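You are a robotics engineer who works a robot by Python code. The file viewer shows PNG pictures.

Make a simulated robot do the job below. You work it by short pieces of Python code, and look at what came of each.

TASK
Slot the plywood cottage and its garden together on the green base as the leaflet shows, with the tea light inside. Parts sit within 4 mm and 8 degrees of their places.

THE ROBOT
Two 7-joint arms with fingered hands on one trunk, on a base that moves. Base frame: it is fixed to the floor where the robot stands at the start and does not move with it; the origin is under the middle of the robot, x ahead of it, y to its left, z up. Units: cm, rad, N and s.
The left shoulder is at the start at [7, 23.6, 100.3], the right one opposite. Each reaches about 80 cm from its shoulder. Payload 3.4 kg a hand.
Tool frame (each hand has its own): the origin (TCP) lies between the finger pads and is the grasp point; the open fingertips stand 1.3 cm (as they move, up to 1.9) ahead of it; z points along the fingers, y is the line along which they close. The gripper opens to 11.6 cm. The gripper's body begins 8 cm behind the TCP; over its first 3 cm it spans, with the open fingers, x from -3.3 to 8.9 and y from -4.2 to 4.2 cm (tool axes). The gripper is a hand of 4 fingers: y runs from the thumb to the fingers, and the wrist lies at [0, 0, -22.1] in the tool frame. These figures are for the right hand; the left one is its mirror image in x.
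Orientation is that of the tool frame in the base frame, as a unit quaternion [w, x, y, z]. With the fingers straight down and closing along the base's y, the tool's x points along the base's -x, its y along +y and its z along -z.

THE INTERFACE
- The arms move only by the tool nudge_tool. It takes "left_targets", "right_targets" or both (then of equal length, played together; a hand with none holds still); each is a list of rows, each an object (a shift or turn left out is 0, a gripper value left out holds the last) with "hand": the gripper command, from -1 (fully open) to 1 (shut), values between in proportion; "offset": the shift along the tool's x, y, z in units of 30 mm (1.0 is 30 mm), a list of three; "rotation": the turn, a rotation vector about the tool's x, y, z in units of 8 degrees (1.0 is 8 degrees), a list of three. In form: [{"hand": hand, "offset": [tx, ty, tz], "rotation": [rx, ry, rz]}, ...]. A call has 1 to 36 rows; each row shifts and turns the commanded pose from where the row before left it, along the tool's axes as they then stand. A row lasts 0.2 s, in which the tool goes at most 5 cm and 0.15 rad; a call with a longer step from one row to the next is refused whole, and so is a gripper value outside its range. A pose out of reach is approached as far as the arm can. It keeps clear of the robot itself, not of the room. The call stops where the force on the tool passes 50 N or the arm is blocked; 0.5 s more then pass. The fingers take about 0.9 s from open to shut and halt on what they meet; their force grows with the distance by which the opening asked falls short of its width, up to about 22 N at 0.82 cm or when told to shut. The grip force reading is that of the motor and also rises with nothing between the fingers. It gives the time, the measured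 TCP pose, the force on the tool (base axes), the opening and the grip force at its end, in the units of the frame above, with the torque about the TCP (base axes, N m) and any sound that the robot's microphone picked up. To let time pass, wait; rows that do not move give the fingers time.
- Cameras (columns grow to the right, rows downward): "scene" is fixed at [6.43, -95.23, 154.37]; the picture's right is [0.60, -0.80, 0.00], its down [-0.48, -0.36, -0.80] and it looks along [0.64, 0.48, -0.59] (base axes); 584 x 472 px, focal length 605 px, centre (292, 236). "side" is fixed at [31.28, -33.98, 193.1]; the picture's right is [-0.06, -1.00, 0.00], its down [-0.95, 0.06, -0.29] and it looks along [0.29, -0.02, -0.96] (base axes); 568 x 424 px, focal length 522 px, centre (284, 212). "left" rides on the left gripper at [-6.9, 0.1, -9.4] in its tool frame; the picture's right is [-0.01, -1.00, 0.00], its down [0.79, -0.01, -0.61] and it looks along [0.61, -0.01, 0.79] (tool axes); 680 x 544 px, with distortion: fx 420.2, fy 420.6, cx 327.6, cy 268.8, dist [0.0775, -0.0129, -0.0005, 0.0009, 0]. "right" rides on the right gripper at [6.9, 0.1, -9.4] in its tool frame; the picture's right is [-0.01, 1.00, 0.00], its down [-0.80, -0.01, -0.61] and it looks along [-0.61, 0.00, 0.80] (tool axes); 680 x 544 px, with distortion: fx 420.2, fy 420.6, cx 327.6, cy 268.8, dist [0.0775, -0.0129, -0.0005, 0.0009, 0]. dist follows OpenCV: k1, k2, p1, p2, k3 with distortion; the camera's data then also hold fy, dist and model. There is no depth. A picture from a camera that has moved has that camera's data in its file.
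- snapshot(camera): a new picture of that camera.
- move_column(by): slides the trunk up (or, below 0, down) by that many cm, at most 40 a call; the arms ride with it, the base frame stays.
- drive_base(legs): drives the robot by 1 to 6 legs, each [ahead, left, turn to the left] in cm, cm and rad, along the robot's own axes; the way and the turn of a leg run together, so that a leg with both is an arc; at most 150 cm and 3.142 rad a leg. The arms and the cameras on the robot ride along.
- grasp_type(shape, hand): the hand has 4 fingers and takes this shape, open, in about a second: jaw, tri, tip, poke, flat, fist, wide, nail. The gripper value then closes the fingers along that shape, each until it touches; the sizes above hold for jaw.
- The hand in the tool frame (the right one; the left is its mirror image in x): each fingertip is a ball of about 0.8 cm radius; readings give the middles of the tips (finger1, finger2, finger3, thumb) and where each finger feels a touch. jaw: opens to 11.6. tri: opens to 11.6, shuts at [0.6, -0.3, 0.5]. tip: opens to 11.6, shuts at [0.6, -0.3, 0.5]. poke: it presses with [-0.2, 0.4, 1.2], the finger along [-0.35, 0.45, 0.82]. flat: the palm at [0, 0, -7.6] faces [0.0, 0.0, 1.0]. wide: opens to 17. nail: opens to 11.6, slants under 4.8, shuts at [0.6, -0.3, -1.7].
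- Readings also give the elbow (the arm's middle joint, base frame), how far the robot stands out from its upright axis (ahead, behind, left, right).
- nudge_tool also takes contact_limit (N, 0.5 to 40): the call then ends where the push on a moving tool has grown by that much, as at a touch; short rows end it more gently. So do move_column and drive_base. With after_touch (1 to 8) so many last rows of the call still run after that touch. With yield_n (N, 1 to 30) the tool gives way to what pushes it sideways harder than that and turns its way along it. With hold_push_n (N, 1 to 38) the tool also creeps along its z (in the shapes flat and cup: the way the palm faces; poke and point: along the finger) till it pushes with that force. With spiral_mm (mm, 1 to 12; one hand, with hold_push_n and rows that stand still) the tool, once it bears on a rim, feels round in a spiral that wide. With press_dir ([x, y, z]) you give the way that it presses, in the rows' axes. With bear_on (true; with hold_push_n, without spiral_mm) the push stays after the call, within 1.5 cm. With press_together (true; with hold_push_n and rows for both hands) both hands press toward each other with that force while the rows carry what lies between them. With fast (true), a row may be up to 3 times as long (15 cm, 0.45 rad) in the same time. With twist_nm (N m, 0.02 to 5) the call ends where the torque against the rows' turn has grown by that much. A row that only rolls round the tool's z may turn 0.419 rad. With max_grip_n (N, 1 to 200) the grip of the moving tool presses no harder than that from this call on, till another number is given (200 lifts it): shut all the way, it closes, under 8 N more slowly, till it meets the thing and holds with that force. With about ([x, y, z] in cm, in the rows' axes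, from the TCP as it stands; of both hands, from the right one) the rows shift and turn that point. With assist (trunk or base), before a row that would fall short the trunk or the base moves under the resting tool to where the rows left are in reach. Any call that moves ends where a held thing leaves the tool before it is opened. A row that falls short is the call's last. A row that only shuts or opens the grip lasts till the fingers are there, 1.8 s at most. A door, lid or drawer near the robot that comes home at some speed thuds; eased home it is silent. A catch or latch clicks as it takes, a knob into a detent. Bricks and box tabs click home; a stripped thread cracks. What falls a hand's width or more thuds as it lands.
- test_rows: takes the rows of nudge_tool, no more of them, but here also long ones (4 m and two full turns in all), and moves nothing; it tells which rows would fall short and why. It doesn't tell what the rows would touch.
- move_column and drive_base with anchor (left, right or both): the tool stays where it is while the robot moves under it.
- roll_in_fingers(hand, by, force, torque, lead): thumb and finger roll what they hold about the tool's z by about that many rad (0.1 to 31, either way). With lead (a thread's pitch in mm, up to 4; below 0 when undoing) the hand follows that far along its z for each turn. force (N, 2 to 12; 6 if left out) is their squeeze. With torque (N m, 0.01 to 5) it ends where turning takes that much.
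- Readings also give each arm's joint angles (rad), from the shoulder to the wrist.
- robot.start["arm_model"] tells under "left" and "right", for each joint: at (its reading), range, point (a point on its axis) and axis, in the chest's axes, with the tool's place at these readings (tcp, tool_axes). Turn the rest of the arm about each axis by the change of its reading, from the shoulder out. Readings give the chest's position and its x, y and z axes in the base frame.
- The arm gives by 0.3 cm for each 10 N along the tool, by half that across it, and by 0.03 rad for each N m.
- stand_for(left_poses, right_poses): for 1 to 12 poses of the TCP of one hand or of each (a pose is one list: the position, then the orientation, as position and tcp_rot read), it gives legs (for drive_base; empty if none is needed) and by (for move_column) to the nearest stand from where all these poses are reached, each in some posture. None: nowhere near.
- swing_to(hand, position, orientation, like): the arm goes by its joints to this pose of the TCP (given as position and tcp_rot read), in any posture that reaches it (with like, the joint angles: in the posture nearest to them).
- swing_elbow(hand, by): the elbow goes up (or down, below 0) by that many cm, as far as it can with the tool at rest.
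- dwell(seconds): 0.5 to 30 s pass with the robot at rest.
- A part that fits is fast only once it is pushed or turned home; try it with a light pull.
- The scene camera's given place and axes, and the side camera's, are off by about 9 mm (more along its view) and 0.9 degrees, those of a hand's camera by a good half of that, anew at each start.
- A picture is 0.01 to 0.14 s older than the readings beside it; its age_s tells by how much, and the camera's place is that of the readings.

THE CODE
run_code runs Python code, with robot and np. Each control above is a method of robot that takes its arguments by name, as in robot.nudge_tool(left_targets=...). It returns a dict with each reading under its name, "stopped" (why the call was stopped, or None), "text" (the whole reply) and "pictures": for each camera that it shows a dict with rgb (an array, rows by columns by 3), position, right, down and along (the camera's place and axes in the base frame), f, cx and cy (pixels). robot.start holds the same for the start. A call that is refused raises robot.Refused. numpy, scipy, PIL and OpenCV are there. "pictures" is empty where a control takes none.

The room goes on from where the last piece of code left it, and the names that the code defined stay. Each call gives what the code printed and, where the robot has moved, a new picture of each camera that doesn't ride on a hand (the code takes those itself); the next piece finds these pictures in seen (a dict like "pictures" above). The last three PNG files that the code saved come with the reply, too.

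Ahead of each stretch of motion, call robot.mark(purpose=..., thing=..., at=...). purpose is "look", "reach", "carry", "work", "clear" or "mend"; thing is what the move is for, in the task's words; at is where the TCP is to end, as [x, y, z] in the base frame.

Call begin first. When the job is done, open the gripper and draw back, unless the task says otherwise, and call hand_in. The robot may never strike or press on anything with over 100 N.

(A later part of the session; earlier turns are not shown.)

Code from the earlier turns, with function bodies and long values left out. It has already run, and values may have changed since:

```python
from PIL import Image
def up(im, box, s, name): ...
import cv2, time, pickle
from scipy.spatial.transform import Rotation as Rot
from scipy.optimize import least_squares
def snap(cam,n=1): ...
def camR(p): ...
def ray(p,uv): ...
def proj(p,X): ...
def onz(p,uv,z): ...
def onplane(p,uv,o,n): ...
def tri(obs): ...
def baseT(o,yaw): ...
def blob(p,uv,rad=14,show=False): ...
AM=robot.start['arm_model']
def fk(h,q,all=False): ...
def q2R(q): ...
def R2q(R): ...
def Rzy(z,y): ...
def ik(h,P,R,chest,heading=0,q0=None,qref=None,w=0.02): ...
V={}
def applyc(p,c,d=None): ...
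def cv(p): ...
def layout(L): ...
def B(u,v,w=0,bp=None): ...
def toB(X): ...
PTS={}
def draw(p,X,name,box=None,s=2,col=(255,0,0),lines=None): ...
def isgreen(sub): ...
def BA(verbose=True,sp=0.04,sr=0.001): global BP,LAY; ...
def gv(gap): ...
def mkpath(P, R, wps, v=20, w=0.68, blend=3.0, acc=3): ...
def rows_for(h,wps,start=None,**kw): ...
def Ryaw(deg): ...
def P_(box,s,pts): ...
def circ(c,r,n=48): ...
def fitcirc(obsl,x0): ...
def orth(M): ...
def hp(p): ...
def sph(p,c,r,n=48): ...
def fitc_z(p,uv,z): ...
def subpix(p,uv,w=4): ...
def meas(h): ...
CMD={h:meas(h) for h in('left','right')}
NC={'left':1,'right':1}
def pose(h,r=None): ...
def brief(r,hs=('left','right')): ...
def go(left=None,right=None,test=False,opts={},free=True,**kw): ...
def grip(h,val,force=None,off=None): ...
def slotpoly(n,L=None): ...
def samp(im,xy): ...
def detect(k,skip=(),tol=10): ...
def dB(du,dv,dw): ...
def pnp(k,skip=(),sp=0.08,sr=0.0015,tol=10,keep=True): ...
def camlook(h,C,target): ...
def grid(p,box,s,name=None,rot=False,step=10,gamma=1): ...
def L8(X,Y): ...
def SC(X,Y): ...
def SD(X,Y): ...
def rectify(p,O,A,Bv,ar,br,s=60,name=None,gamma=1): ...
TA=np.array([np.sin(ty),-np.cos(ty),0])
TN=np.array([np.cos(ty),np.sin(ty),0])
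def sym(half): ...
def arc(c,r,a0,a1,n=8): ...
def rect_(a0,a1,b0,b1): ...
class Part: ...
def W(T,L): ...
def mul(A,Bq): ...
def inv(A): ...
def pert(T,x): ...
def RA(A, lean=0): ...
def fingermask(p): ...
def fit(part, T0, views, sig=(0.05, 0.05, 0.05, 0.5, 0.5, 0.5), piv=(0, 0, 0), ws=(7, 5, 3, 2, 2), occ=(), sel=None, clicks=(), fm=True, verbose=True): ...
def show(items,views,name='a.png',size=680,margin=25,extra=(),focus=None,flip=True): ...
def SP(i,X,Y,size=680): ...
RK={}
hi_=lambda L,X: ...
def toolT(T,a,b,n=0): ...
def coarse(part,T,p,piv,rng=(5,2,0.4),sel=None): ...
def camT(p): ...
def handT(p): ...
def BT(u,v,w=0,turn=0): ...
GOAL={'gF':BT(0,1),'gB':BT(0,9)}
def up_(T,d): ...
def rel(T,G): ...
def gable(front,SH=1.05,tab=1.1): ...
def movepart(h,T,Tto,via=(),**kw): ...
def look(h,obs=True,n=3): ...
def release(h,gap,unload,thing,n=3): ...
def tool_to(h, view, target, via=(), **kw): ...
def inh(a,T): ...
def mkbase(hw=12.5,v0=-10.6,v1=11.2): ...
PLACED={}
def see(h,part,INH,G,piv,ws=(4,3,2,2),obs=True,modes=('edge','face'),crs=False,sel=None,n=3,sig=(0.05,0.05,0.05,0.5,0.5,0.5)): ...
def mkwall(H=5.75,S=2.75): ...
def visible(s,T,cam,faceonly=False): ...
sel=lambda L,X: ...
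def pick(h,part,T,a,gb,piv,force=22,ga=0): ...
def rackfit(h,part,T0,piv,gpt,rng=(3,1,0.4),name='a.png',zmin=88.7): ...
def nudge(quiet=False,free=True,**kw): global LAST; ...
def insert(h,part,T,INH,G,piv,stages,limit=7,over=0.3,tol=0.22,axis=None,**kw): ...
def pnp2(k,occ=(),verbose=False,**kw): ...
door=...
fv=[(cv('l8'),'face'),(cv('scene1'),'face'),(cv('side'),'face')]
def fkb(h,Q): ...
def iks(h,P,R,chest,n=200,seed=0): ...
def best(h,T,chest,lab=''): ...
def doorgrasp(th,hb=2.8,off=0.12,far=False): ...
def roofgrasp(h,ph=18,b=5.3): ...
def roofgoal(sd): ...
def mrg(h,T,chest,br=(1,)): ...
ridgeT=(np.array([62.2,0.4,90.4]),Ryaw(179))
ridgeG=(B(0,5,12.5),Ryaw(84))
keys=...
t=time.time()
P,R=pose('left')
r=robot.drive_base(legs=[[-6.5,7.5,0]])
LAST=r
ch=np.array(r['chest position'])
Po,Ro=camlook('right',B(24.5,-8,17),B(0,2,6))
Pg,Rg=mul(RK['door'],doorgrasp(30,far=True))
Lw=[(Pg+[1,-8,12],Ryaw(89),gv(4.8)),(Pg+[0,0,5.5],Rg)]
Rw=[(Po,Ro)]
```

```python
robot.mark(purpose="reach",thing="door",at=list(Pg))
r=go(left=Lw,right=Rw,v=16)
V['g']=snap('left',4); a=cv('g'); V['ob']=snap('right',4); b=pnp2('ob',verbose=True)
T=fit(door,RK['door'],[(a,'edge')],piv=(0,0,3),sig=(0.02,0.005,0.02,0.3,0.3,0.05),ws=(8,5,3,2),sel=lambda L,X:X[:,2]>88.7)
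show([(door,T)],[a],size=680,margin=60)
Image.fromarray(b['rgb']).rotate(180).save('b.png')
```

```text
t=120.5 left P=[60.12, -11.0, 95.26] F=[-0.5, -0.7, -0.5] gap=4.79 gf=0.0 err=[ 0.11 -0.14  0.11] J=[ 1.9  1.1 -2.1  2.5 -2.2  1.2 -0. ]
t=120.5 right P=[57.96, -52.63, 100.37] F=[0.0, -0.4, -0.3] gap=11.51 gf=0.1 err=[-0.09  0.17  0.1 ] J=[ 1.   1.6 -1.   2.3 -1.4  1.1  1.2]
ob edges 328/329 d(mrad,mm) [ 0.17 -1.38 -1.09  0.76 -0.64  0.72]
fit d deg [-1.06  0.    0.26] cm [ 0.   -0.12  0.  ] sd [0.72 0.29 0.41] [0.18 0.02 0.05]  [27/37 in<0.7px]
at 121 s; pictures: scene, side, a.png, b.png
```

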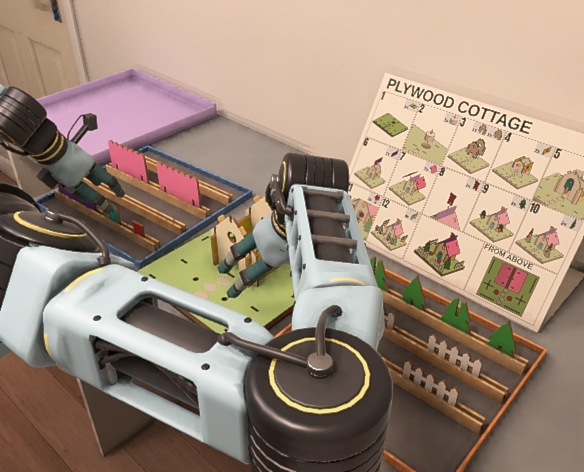

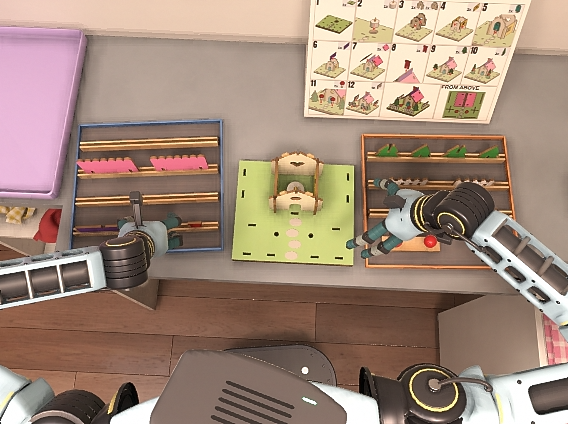

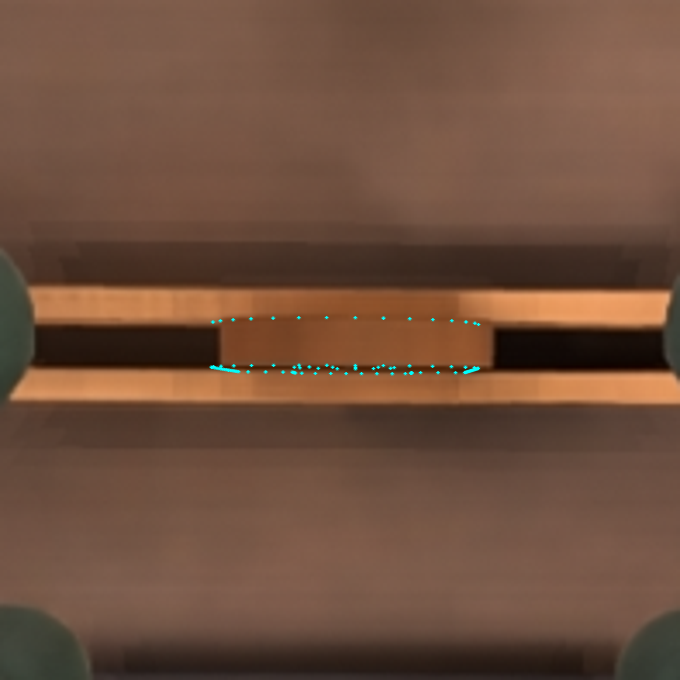

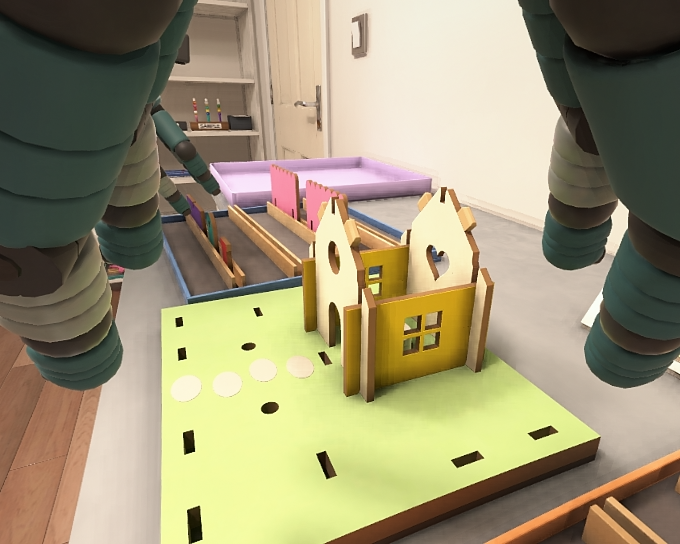

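```python
T=(W(T,(0.11,0,0)),RA(T[1][:,0])); DG=doorgrasp(30,hb=2.75,off=0.08,far=True)
r=tool_to('left',a,mul(T,DG),v=2.5,acc=1,opts=dict(contact_limit=4))
V['g']=snap('left',4); a=cv('g')
T=fit(door,T,[(a,'edge')],piv=(0,0,3),sig=(0.005,0.005,0.02,0.3,0.3,0.05),ws=(8,5,3,2),sel=lambda L,X:X[:,2]>88.7)
H_=handT(a); print('tips in door frame',[mul(inv(T),(W(H_,t),np.eye(3)))[0] for t in LAST['left_fingertips']])
show([(door,T)],[a],size=680,margin=70)
```

```text
t=123.4 left P=[59.8, -10.87, 89.46] F=[-0.3, -0.4, 0.3] gap=4.79 gf=0.0 err=[-0.02  0.   -0.01] J=[ 1.7  1.  -2.2  2.4 -2.5  1.2  0.1]
fit d deg [-0.29  0.01  1.98] cm [-0.14  0.08  0.03] sd [0.25 0.29 0.36] [0.03 0.01 0.05]  [18/27 in<0.7px]
tips in door frame [array([-3.12, -0.17,  2.68]), array([-3.27, -3.37,  0.83]), array([ 3.11, -3.55,  0.67]), array([ 3.37, -0.34,  2.6 ])]
at 123 s; pictures: scene, side, a.png
```

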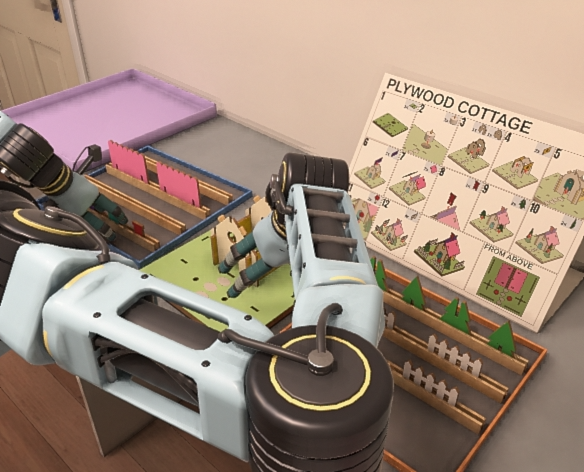

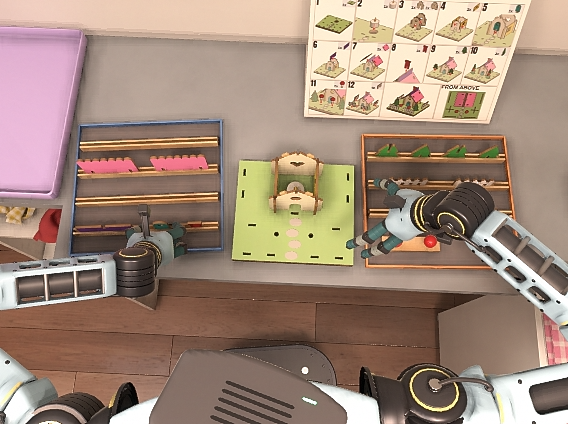

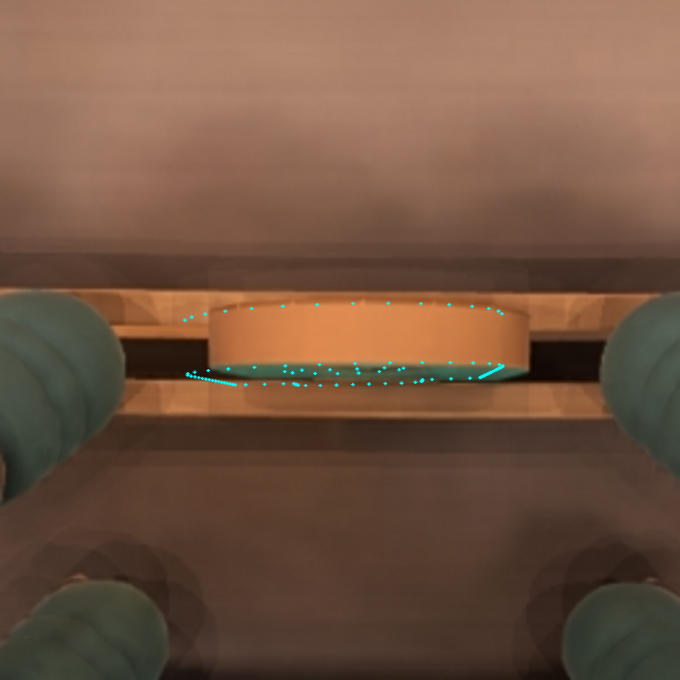

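```python
P,R=pose('left'); d=R.T@(TN*0.16+TA*0.04+[0,0,0.05])/3
r=grip('left',gv(1.9),16,off=d); print(r['left_touch'])
V['g']=snap('left',4); a=cv('g')
up(a['rgb'],(190,90,470,370),2.5,'a.png')
```

```text
t=124.6 left P=[59.88, -10.85, 89.46] F=[-0.1, -0.6, 1.3] gap=2.42 gf=15.6 err=[-0.12  0.13 -0.04] J=[ 1.7  1.  -2.2  2.4 -2.5  1.2  0.1]
  tips [[-1.9, 2.03, 0.36], [1.95, 0.59, -0.14], [1.87, -0.59, -0.13], [-1.86, -2.05, 0.35]]
[[-1.99, 1.44, 0.46], None, None, [-1.88, -1.5, 0.41]]
at 125 s; pictures: scene, side, a.png
```

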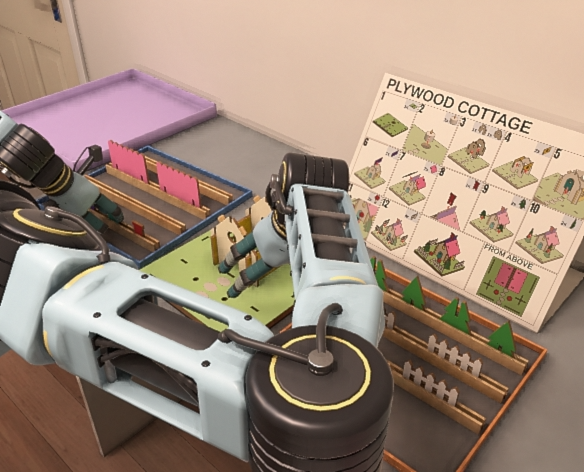

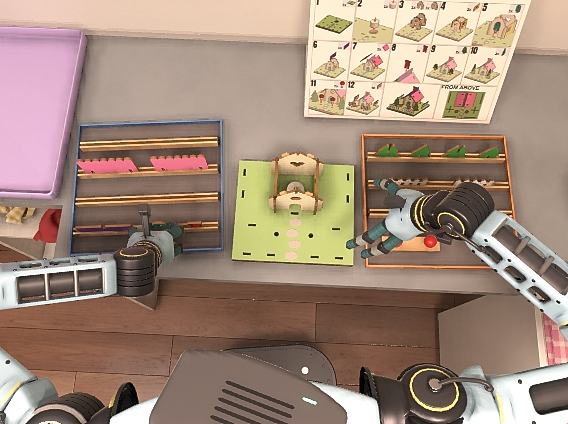

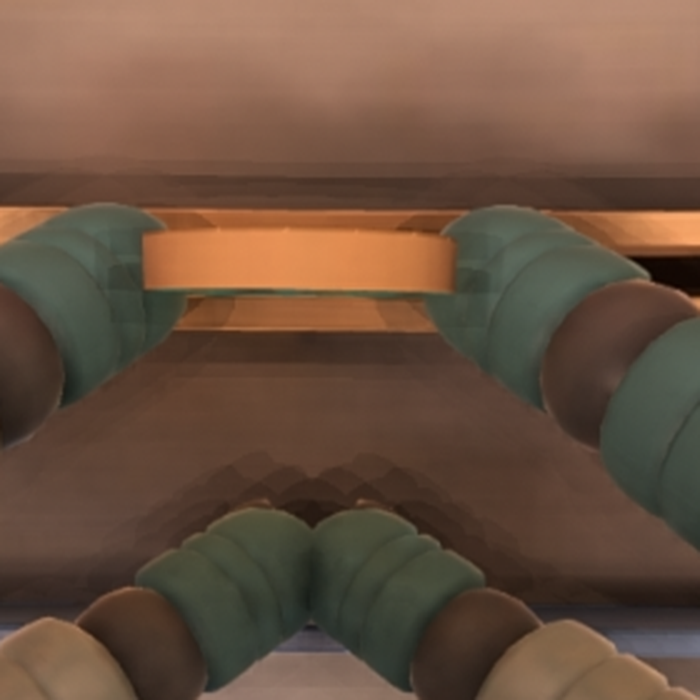

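```python
INH=inv(doorgrasp(30,hb=2.72,off=0.1,far=True)); INH=(INH[0]+[0,0,-0.08],INH[1]); G=GOAL['door']
P,R=pose('left'); tw=lambda v,w:mul(BT(0,v,w),inv(INH))
Lw=[(P+[0,0,6],R),(tw(-2.2,4.0)[0]+[0,7,0],tw(0,0)[1]),tw(-2.2,3.2),tw(-0.45,2.0)]
go(left=Lw,test=True)
robot.mark(purpose="carry",thing="door",at=list(tw(0,0)[0]))
r=go(left=Lw,v=14,blend=1.0); print(r['left_touch'])
V['g']=snap('left',4); V['ob']=snap('right',4); T=mul(handT(cv('g')),INH); a=pnp2('g',[(door,T)],verbose=True); b=pnp2('ob',[(door,T)],verbose=True); T=mul(handT(a),INH)
show([(door,T)],[a,b],size=680,margin=45,extra=[slotpoly('door')])
```

```text
11 every row is in reach
left fingertips at the last pose, as now bent (base frame): [[63.1, -36.5, 92.5], [59.4, -37.6, 91.0], [59.2, -38.8, 91.0], [62.6, -40.6, 92.5]]
t=128.1 left P=[60.9, -38.8, 91.74] F=[-0.1, 0.3, 0.2] gap=2.33 gf=11.9 err=[-0.13 -0.4  -0.25] J=[ 1.6 -0.  -1.9  1.8 -2.1  1.3  0.2]
[[-1.91, 1.49, 0.38], None, None, [-1.9, -1.49, 0.41]]
g edges 93/113 d(mrad,mm) [ 0.36 -0.54 -0.41 -0.75  1.41  1.34]
ob edges 293/294 d(mrad,mm) [-0.36 -0.8  -1.09  0.69  0.97  0.21]
at 128 s; pictures: scene, side, a.png
```

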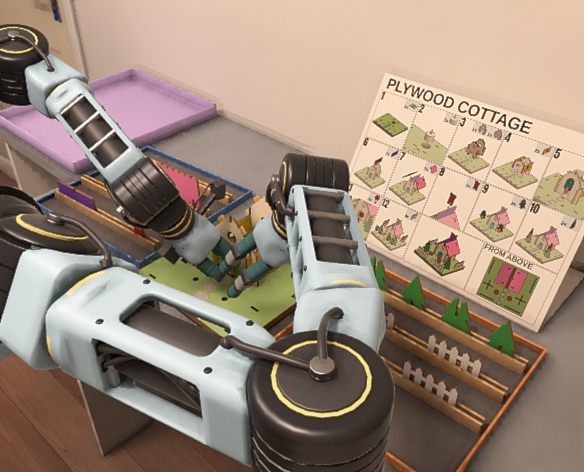

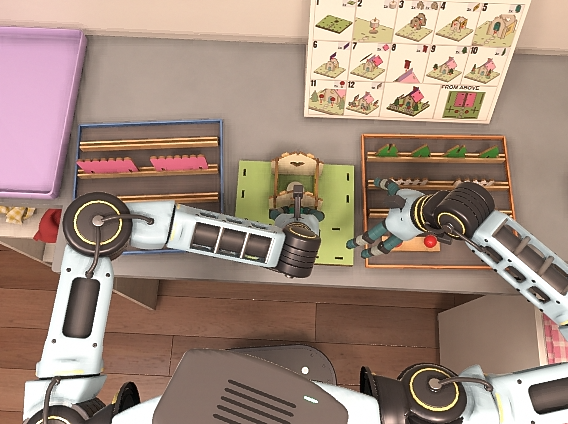

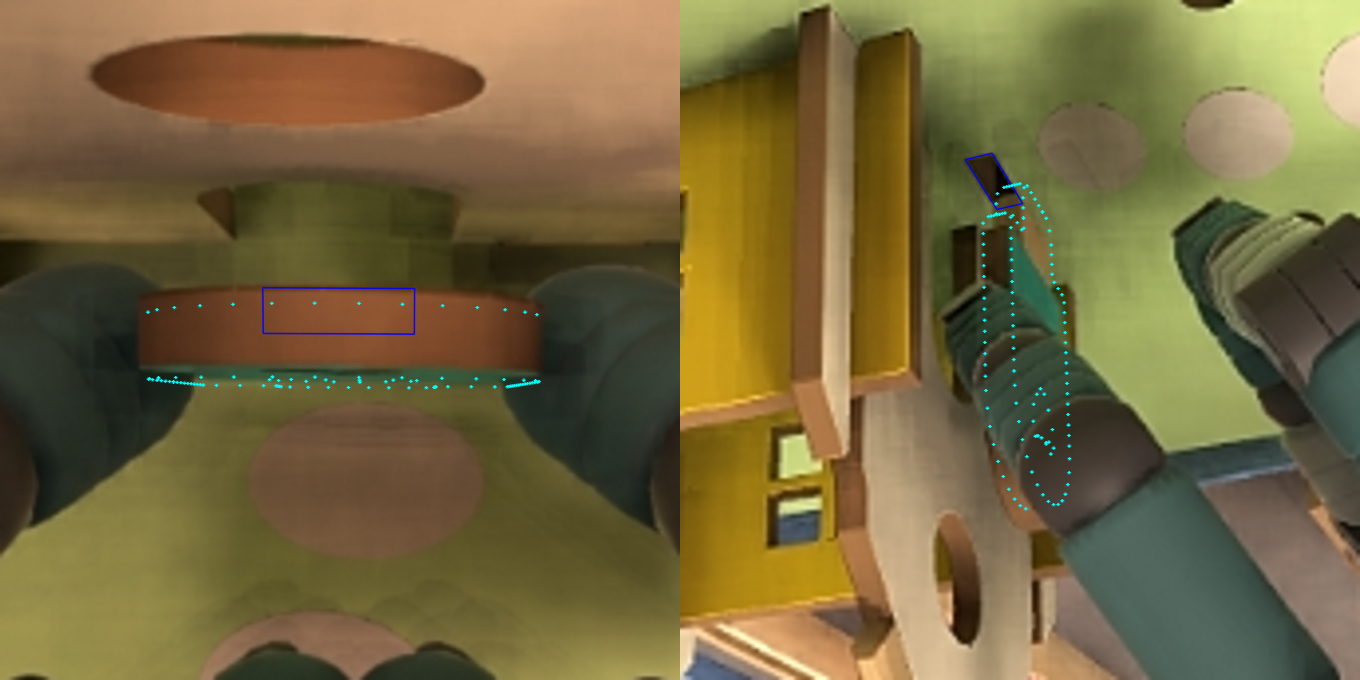

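```python
ck=[(b,(1.5,0.24,0),SP(1,980,227)),(b,(1.5,-0.24,0),SP(1,1009,226)),(a,(0,0.24,4.55),SP(0,340,286)),(a,(0,-0.24,4.55),SP(0,340,367)),(a,(-1.48,0.24,3.3),SP(0,139,297)),(a,(1.48,0.24,3.3),SP(0,541,296))]
def fitclick(T0,ck,piv=(0,0,0),sig=(0.1,0.05,0.05,1,1,1)):
    piv=np.array(piv,float); Tp=(W(T0,piv),T0[1]); mk=lambda x:(lambda t:(t[0]-t[1]@piv,t[1]))(pert(Tp,x))
    s=least_squares(lambda x:np.concatenate([(proj(p,W(mk(x),l))[0]-uv)/0.7 for p,l,uv in ck]+[x/np.array(sig)]),np.zeros(6)); print('click res px',np.round(s.fun[:-6]*0.7,1)); return mk(s.x)
T=fitclick(T,ck,(0,0,2.7)); rel(T,G); INH=inh(a,T)
show([(door,T)],[a,b],size=680,margin=12,extra=[slotpoly('door')])
rectify(b,W(T,(0,-0.24,0)),T[1][:,0],T[1][:,2],(-2.5,2.5),(-2,2),100,'b.png');
```

```text
click res px [-0.5  0.7 -0.9 -0.6  0.   0.2  0.2 -1.4 -0.5  0.6  0.1  1.2]
part vs goal: a,n,b [ 0.13 -0.49  2.04] deg (lean,roll,yaw) [0.24 2.18 0.26]
in hand [-0.82  0.12  2.67] [-24.78  21.63 -87.63]
at 128 s; pictures: a.png, b.png
```

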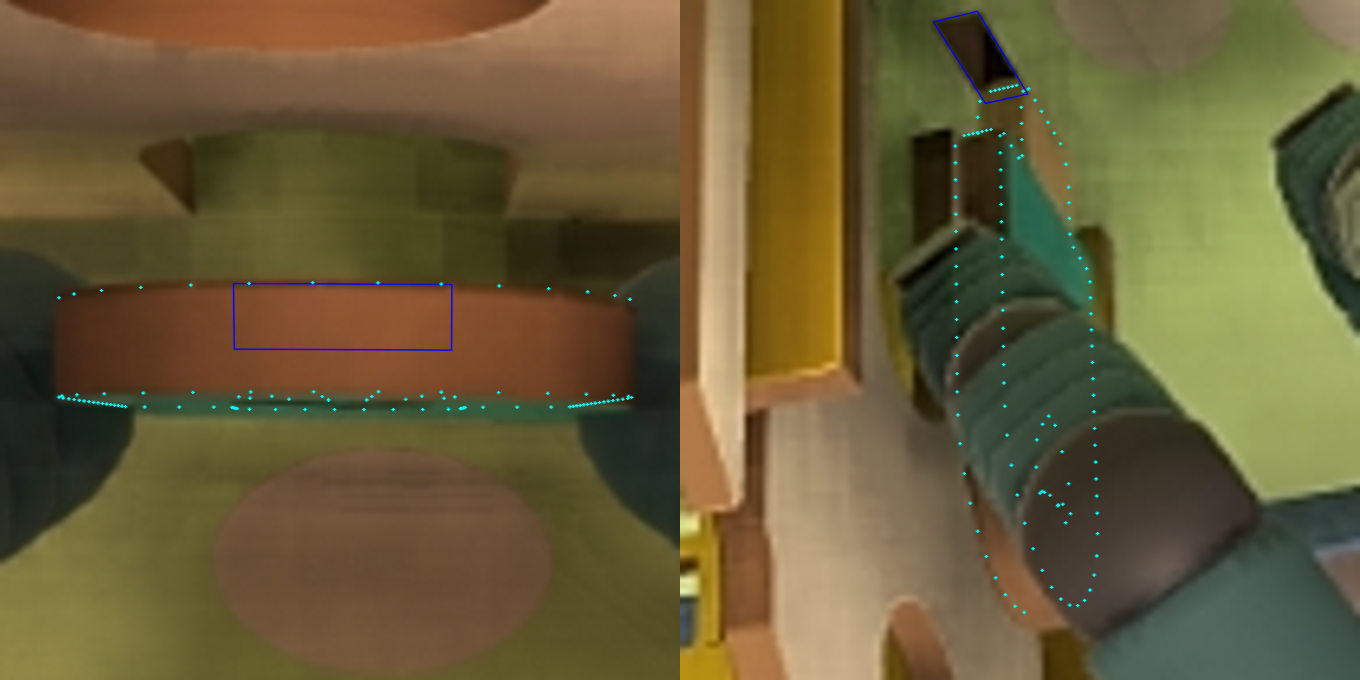

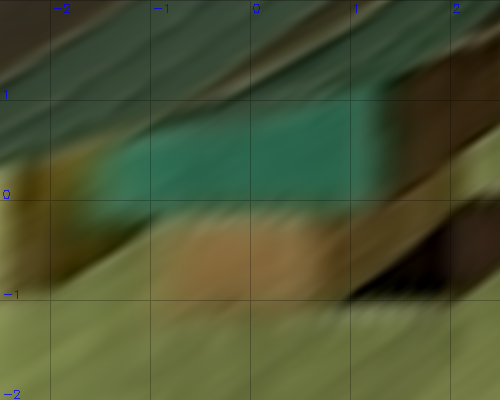

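```python
door=Part([sym([(0,-1.1),(0.65,-1.1),(0.8,-0.8),(0.8,0),(1.5,0)]+arc((0,3.25),1.5,0,90,9)),sym([(0,2.6),(0.42,3.0),(0.6,3.35),(0.5,3.65),(0.25,3.72),(0,3.5)])[::-1]],t=0.5,use=lambda a,b:(b>-0.05)&~((np.abs(a)<0.8)&(b>2)&(b<3.9)))
ck=[(b,(1.5,0.25,0),SP(1,958,134)),(b,(1.5,-0.25,0),SP(1,1007,128)),(a,(0,0.25,4.75),SP(0,344,280)),(a,(0,-0.25,4.75),SP(0,344,395)),(a,(-1.5,0.25,3.3),SP(0,54,296)),(a,(1.5,0.25,3.3),SP(0,635,297)),(a,(0,-0.25,0),SP(0,344,419))]
T=fitclick((T[0],G[1]),ck,(0,0,2.7),sig=(0.1,0.01,0.03,1,1,1)); rel(T,G); INH=inh(a,T)
r=movepart('left',T,up_(G,1.3),via=[up_(G,1.8)],v=2,acc=1,blend=0.2,opts=dict(contact_limit=3)); print(r['left_touch'])
V['g']=snap('left',4); V['ob']=snap('right',4); T=mul(handT(cv('g')),INH); a=pnp2('g',[(door,T)],verbose=True); b=pnp2('ob',[(door,T)],verbose=True); T=mul(handT(a),INH); rel(T,G)
show([(door,T)],[a,b],size=680,margin=18,extra=[slotpoly('door')])
```

```text
click res px [ 0.   0.1 -0.3 -0.6 -0.3 -0.8 -0.2 -0.5 -0.9  0.9  0.5  1.3  1.2 -0.8]
part vs goal: a,n,b [ 0.14 -0.54  2.03] deg (lean,roll,yaw) [-0.33  1.94  0.15]
in hand [-0.77  0.11  2.67] [-25.02  22.28 -87.5 ]
t=129.3 left P=[61.45, -38.43, 91.05] F=[-0.4, -0.6, 0.8] gap=2.33 gf=11.6 err=[-0.03 -0.08 -0.1 ] J=[ 1.6  0.  -1.9  1.8 -2.2  1.3  0.3]
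[[-1.94, 1.56, 0.39], None, None, [-1.9, -1.46, 0.39]]
g edges 90/98 d(mrad,mm) [-0.34 -1.44 -0.22 -1.33  0.38 -0.9 ]
ob edges 287/291 d(mrad,mm) [-0.   -0.51 -1.03  0.63  0.44  0.1 ]
part vs goal: a,n,b [-0.12  0.07  1.22] deg (lean,roll,yaw) [ 0.31 -0.15  0.17]
at 129 s; pictures: scene, side, a.png
```

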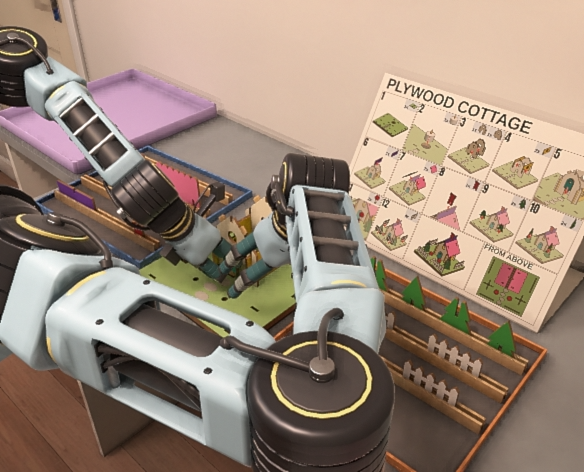

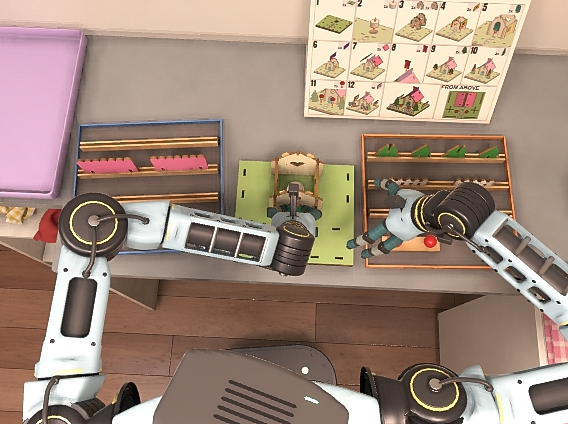

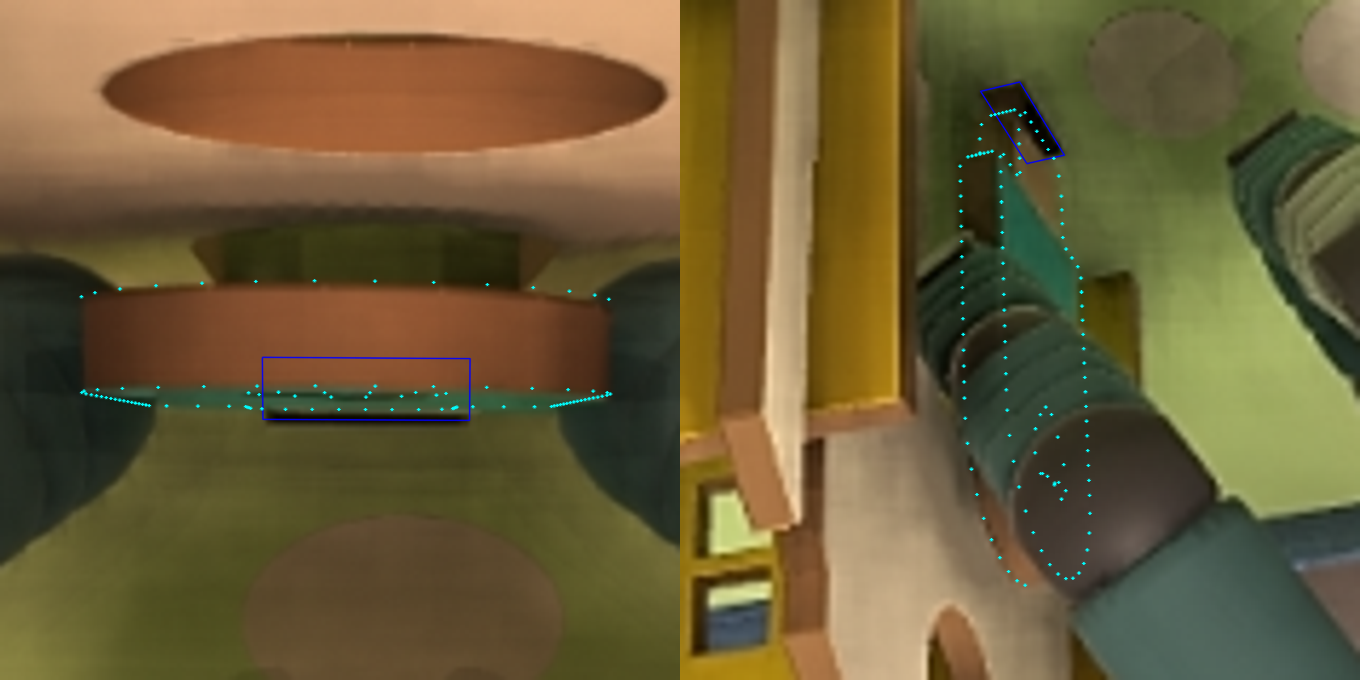

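```python
P,R=pose('left'); c=dB(0.09,-0.06,0)
r=go(left=[(P+c+[0,0,-0.08],R),(P+c+[0,0,-1.3],R)],v=1.0,acc=1,blend=0.05,opts=dict(contact_limit=4)); print(r['left_touch'])
def seeonly(h,part,INH,G,**kw):
    o={'left':'right','right':'left'}[h]; V['g']=snap(h,3); V['ob']=snap(o,3); T=mul(handT(cv('g')),INH); a=pnp2('g',[(part,T)]); b=pnp2('ob',[(part,T)]); T=mul(handT(a),INH); rel(T,G); return T,a,b
T,a,b=seeonly('left',door,INH,G)
show([(door,T)],[a,b],size=600,margin=18,extra=[slotpoly('door')])
```

```text
t=131.1 left P=[61.47, -38.39, 89.86] F=[0.3, 2.1, 3.3] gap=2.33 gf=11.9 err=[-0.04 -0.01  0.05] J=[ 1.6  0.  -1.9  1.8 -2.2  1.3  0.3]
[[-1.92, 1.71, 0.41], None, None, [-1.92, -1.43, 0.35]]
part vs goal: a,n,b [-0.1   0.04  0.08] deg (lean,roll,yaw) [ 0.34 -0.01  0.15]
at 131 s; pictures: scene, side, a.png
```

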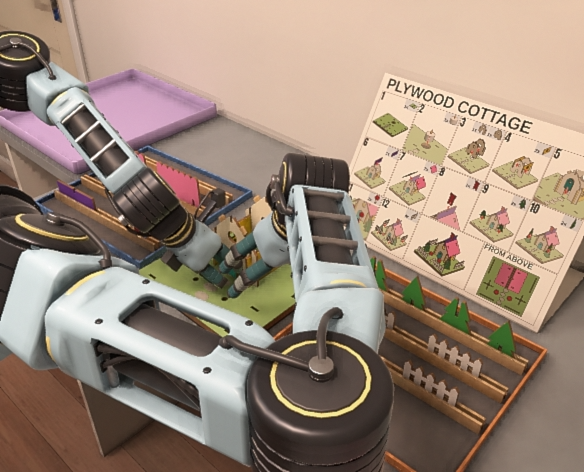

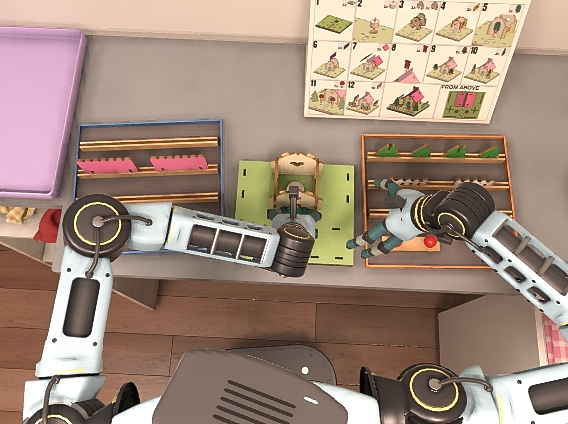

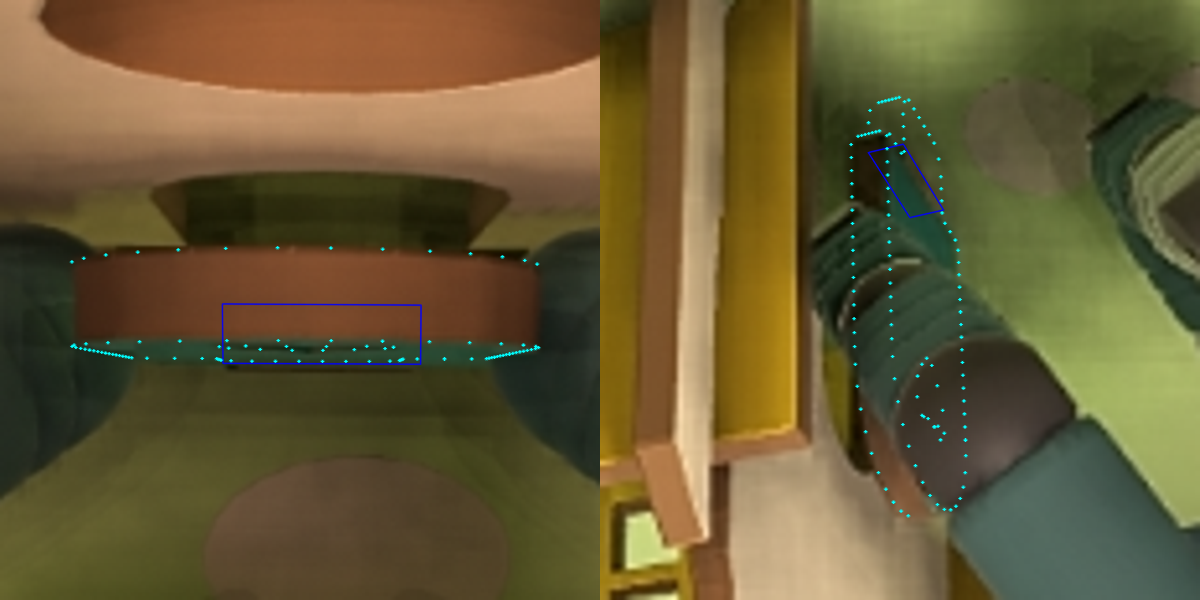

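```python
def mkridge(H=4.35,S=1.2):
    return Part([sym([(0,0),(3.62,0),(3.74,0.25),(3.74,S),(4.26,S),(4.26,0.25),(4.38,0),(5.6,0),(5.6,H),(0.42,H),(0.26,H-0.3),(0.26,H-0.95),(0,H-0.95)])],t=0.5)
ridge=mkridge()
T0=((PTS['rg_TL']+PTS['rg_TR'])/2*[1,1,0]+[0.24,0,86.5]+TA*-0.1,RA(TA)); RK['rg']=fit(ridge,T0,fv,piv=(0,0,3.5),ws=(3,2,1.5,1.5),sel=lambda L,X:X[:,2]>88.9,fm=False,sig=(0.02,0.005,0.01,0.3,0.3,0.3)); print(W(RK['rg'],(0,0,4)))
release('left',3.7,0.0,'door')
P,R=pose('left'); Pg,_=toolT(RK['rg'],0.15,4.0); Rg=Ryaw(179)
Lw=[(P-R[:,2]*5+dB(0,-0.7,0),R),(P+dB(-9,-4,9),Ryaw(110)),(Pg+[0,-2,8],Rg,gv(3)),(Pg+[0,0,6],Rg),(Pg+[0,0,2.2],Rg)]
go(left=Lw,test=True)
robot.mark(purpose="reach",thing="ridge beam",at=list(Pg))
r=go(left=Lw,v=16,blend=1.2)
T,a=rackfit('left',ridge,RK['rg'],(0,0,4),(0,0,4))
V['ob']=snap('right',4); b=pnp2('ob'); Td=fit(door,GOAL['door'],[(b,'edge')],piv=(0,0,0),sig=(0.03,0.03,0.02,0.05,0.03,0.3),ws=(3,2,2),fm=False,sel=lambda L,X:L[:,2]>0.15); rel(Td,GOAL['door'])
show([(door,Td)],[b],size=500,margin=25,name='b.png'); PLACED['door']=(door,GOAL['door'])
```

```text
fit d deg [-0.09  0.12  0.06] cm [ 0.06 -0.06  0.16] sd [0.81 0.26 0.13] [0.03 0.03 0.07]  [74/80 in<0.7px] [75/80 in<0.7px] [45/69 in<0.7px]
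[62.13  0.6  90.66]
19 every row is in reach
left fingertips at the last pose, as now bent (base frame): [[59.5, 2.5, 92.3], [59.3, -1.3, 92.2], [64.8, -1.4, 92.4], [64.8, 2.4, 92.3]]
t=138.0 left P=[61.97, 0.5, 92.83] F=[-0.9, -0.7, 0.0] gap=2.93 gf=0.1 err=[-0.1   0.07 -0.01] J=[ 1.5  1.2 -1.7  1.9 -1.6  1.4  0.7]
coarse [-1.    0.    0.08]
fit d deg [ 0.48 -0.07 -0.06] cm [-0.03  0.01  0.01] sd [0.36 0.1  0.04] [0.01 0.   0.01]  [136/167 in<0.7px]
grasp in tool [ 0.03 -0.11  2.15] [-0.71  0.03 -0.16]
fit d deg [-0.1  -0.5  -0.46] cm [ 0.    0.01 -0.09] sd [0.52 1.57 0.36] [0.04 0.02 0.07]  [62/71 in<0.7px]
part vs goal: a,n,b [ 0.    0.01 -0.09] deg (lean,roll,yaw) [-0.1  -0.5  -0.46]
at 138 s; pictures: scene, side, a.png, b.png
```

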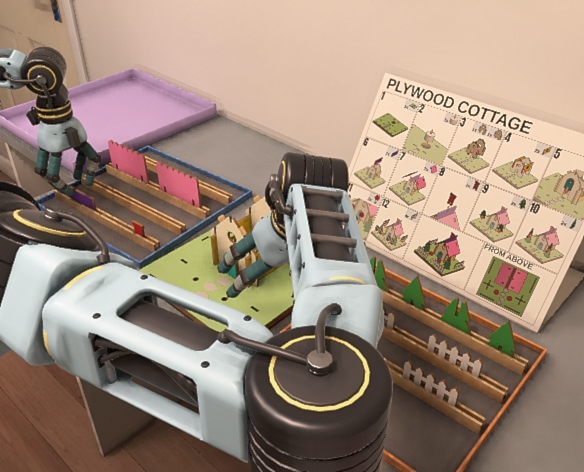

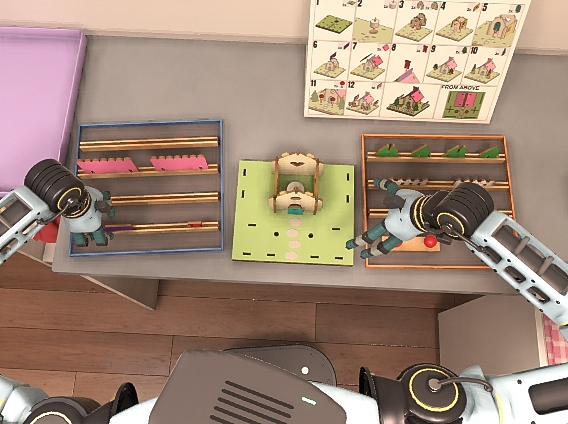

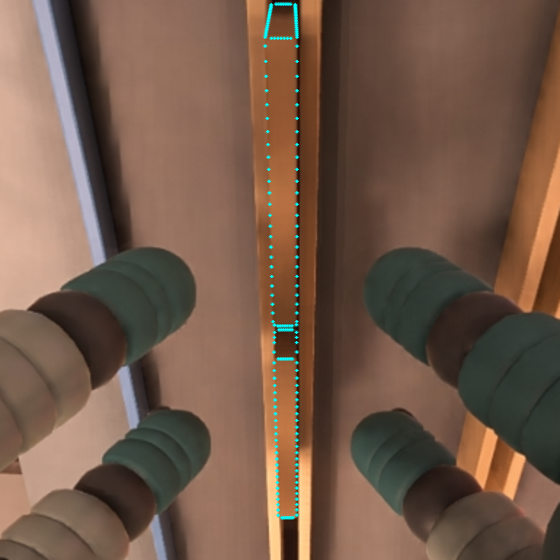

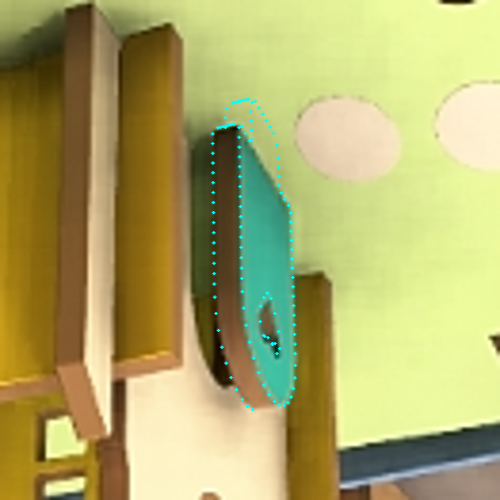

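```python
INH=pick('left',ridge,T,a,3.95,(0,0,4)); G=BT(0,5,9.3,-90)
Pt,Rt=mul(up_(G,3.2),inv(INH)); P,R=pose('left')
Lw=[(P+[0,0,4],R),(P+[0,-6,12],R),(Pt+[0,9,1.2],Rt),(Pt+[0,0,1.2],Rt),(Pt,Rt)]
go(left=Lw,test=True)
robot.mark(purpose="carry",thing="ridge beam",at=list(Pt-[0,0,3.2]))
r=go(left=Lw,v=18,blend=1.2)
T,INH,vs,D=see('left',ridge,INH,G,(0,0,3.5),ws=(6,4,3,2,2),crs=True,sel=lambda L,X:L[:,2]>1.5)
show([(ridge,T),PLACED['gB'],PLACED['gF']],vs,margin=30,size=600)
rectify(vs[1],W(T,(0,0.25,0)),T[1][:,0],T[1][:,2],(-6.5,6.5),(-3,5),70,'b.png');
```

```text
t=139.5 left P=[62.37, 0.57, 90.6] F=[-0.2, 0.3, -1.3] gap=2.93 gf=0.2 err=[ 0.12  0.09 -0.07] J=[ 1.5  1.2 -1.8  1.9 -1.6  1.4  0.7]
t=141.2 left P=[62.33, 0.57, 90.57] F=[-1.5, 0.4, 0.4] gap=0.01 gf=22.0 err=[ 0.06  0.07 -0.08] J=[ 1.5  1.2 -1.8  1.9 -1.6  1.4  0.7]
  tips [[-1.88, 0.91, 0.5], [1.89, 0.87, 0.53], [1.87, -0.64, 0.34], [-1.91, -0.51, 0.48]]
21 every row is in reach
left fingertips at the last pose, as now bent (base frame): [[70.3, -38.5, 103.8], [66.5, -38.1, 103.8], [66.4, -39.6, 103.9], [70.2, -39.9, 103.8]]
t=147.1 left P=[68.34, -39.01, 104.32] F=[0.4, 0.2, 0.4] gap=0.01 gf=22.2 err=[-0.06  0.16 -0.02] J=[ 1.7 -0.2 -1.5  0.9 -1.5  1.7 -0.6]
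coarse [-0.2   1.   -0.17]
fit d deg [1.46 0.03 0.18] cm [-0.08  0.04  0.2 ] sd [0.15 0.08 0.03] [0.   0.   0.01]  [148/164 in<0.7px] [53/68 in<0.7px]
part vs goal: a,n,b [-0.05 -0.2   3.44] deg (lean,roll,yaw) [1.16 0.24 1.22]
in hand [-0.08  0.06  3.74] [ 1.26 -0.04 -1.18]
at 147 s; pictures: scene, side, a.png, b.png
```

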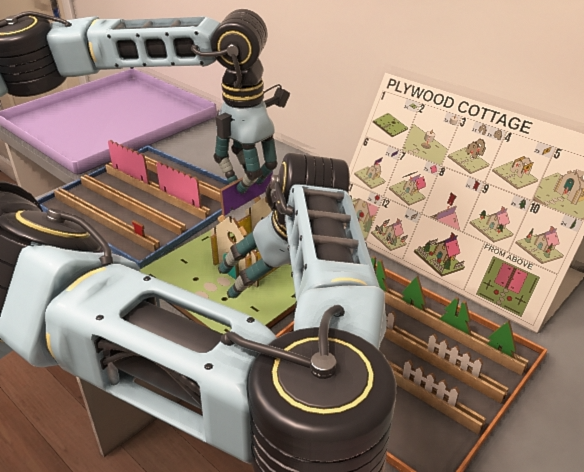

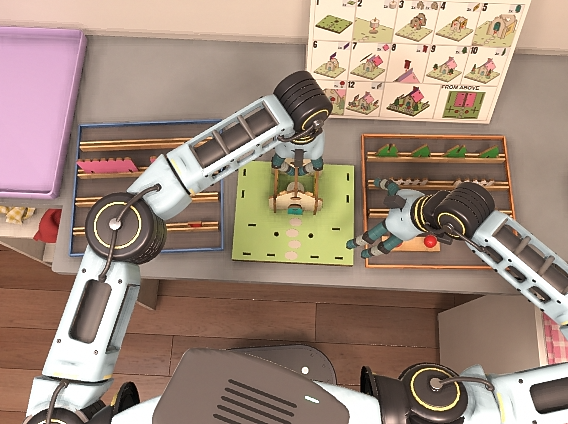

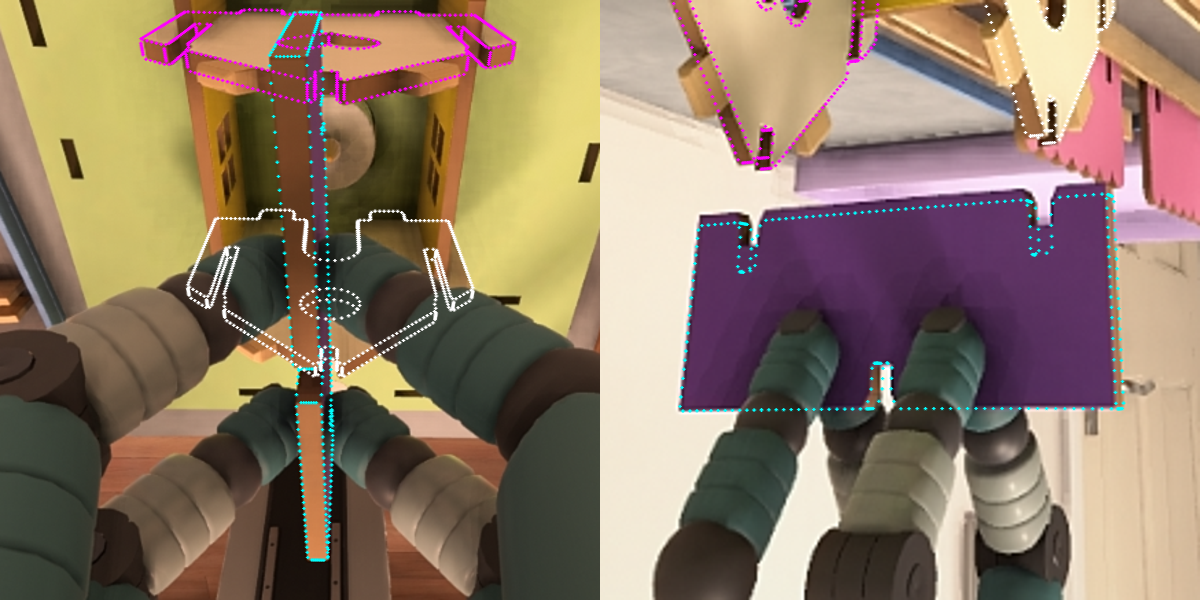

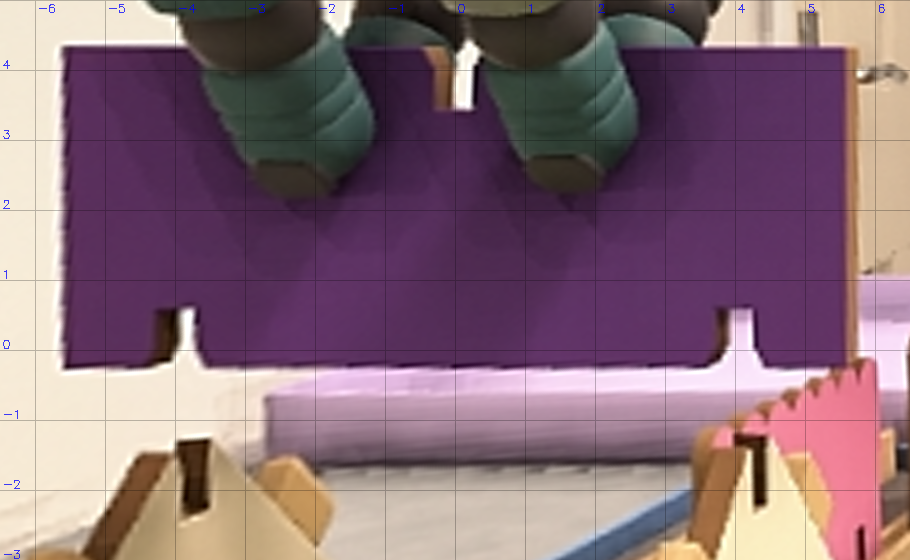

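```python
ridge=mkridge(4.6,0.87); GOAL['rg']=G=BT(0,5,9.5,-90)
T=fit(ridge,up_(T,-0.25),list(zip(vs,('edge','face'))),piv=(0,0,3.5),ws=(3,2,2),occ=list(PLACED.values())); rel(T,G); INH=inh(vs[0],T)
T,INH,vs,D=insert('left',ridge,T,INH,G,(0,0,3.5),[2.25,1.15])
show([(ridge,T)],vs,margin=30,size=500)
```

```text
fit d deg [-0.18 -0.01  0.  ] cm [ 0.  0. -0.] sd [0.05 0.05 0.03] [0. 0. 0.]  [210/230 in<0.7px] [136/152 in<0.7px]
part vs goal: a,n,b [-0.05 -0.21  2.98] deg (lean,roll,yaw) [0.98 0.23 1.22]
in hand [-0.08  0.07  4.  ] [ 1.09 -0.03 -1.18]
t=148.0 left P=[68.08, -39.24, 103.69] F=[-0.5, -0.1, 0.0] gap=0.01 gf=21.8 err=[-0.11  0.14  0.09] J=[ 1.7 -0.2 -1.6  0.9 -1.5  1.7 -0.6]
fit d deg [ 0.02  0.   -0.26] cm [ 0.02  0.   -0.01] sd [0.05 0.07 0.03] [0.   0.   0.01]  [202/230 in<0.7px] [136/155 in<0.7px]
part vs goal: a,n,b [0.12 0.04 2.36] deg (lean,roll,yaw) [ 0.05  0.04 -0.17]
in hand [-0.06  0.06  4.01] [ 1.1  -0.03 -0.92]
t=149.1 left P=[68.51, -39.4, 102.48] F=[-0.5, 0.1, -0.3] gap=0.01 gf=21.5 err=[ 0.18 -0.08  0.15] J=[ 1.7 -0.2 -1.6  0.8 -1.5  1.6 -0.6]
fit d deg [-0.1   0.07  0.02] cm [-0.   -0.    0.02] sd [0.05 0.05 0.03] [0. 0. 0.]  [209/227 in<0.7px] [125/142 in<0.7px]
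part vs goal: a,n,b [-0.31  0.07  1.19] deg (lean,roll,yaw) [-0.05  0.14 -0.17]
in hand [-0.06  0.07  3.99] [ 1.   -0.11 -0.94]
at 149 s; pictures: scene, side, a.png
```

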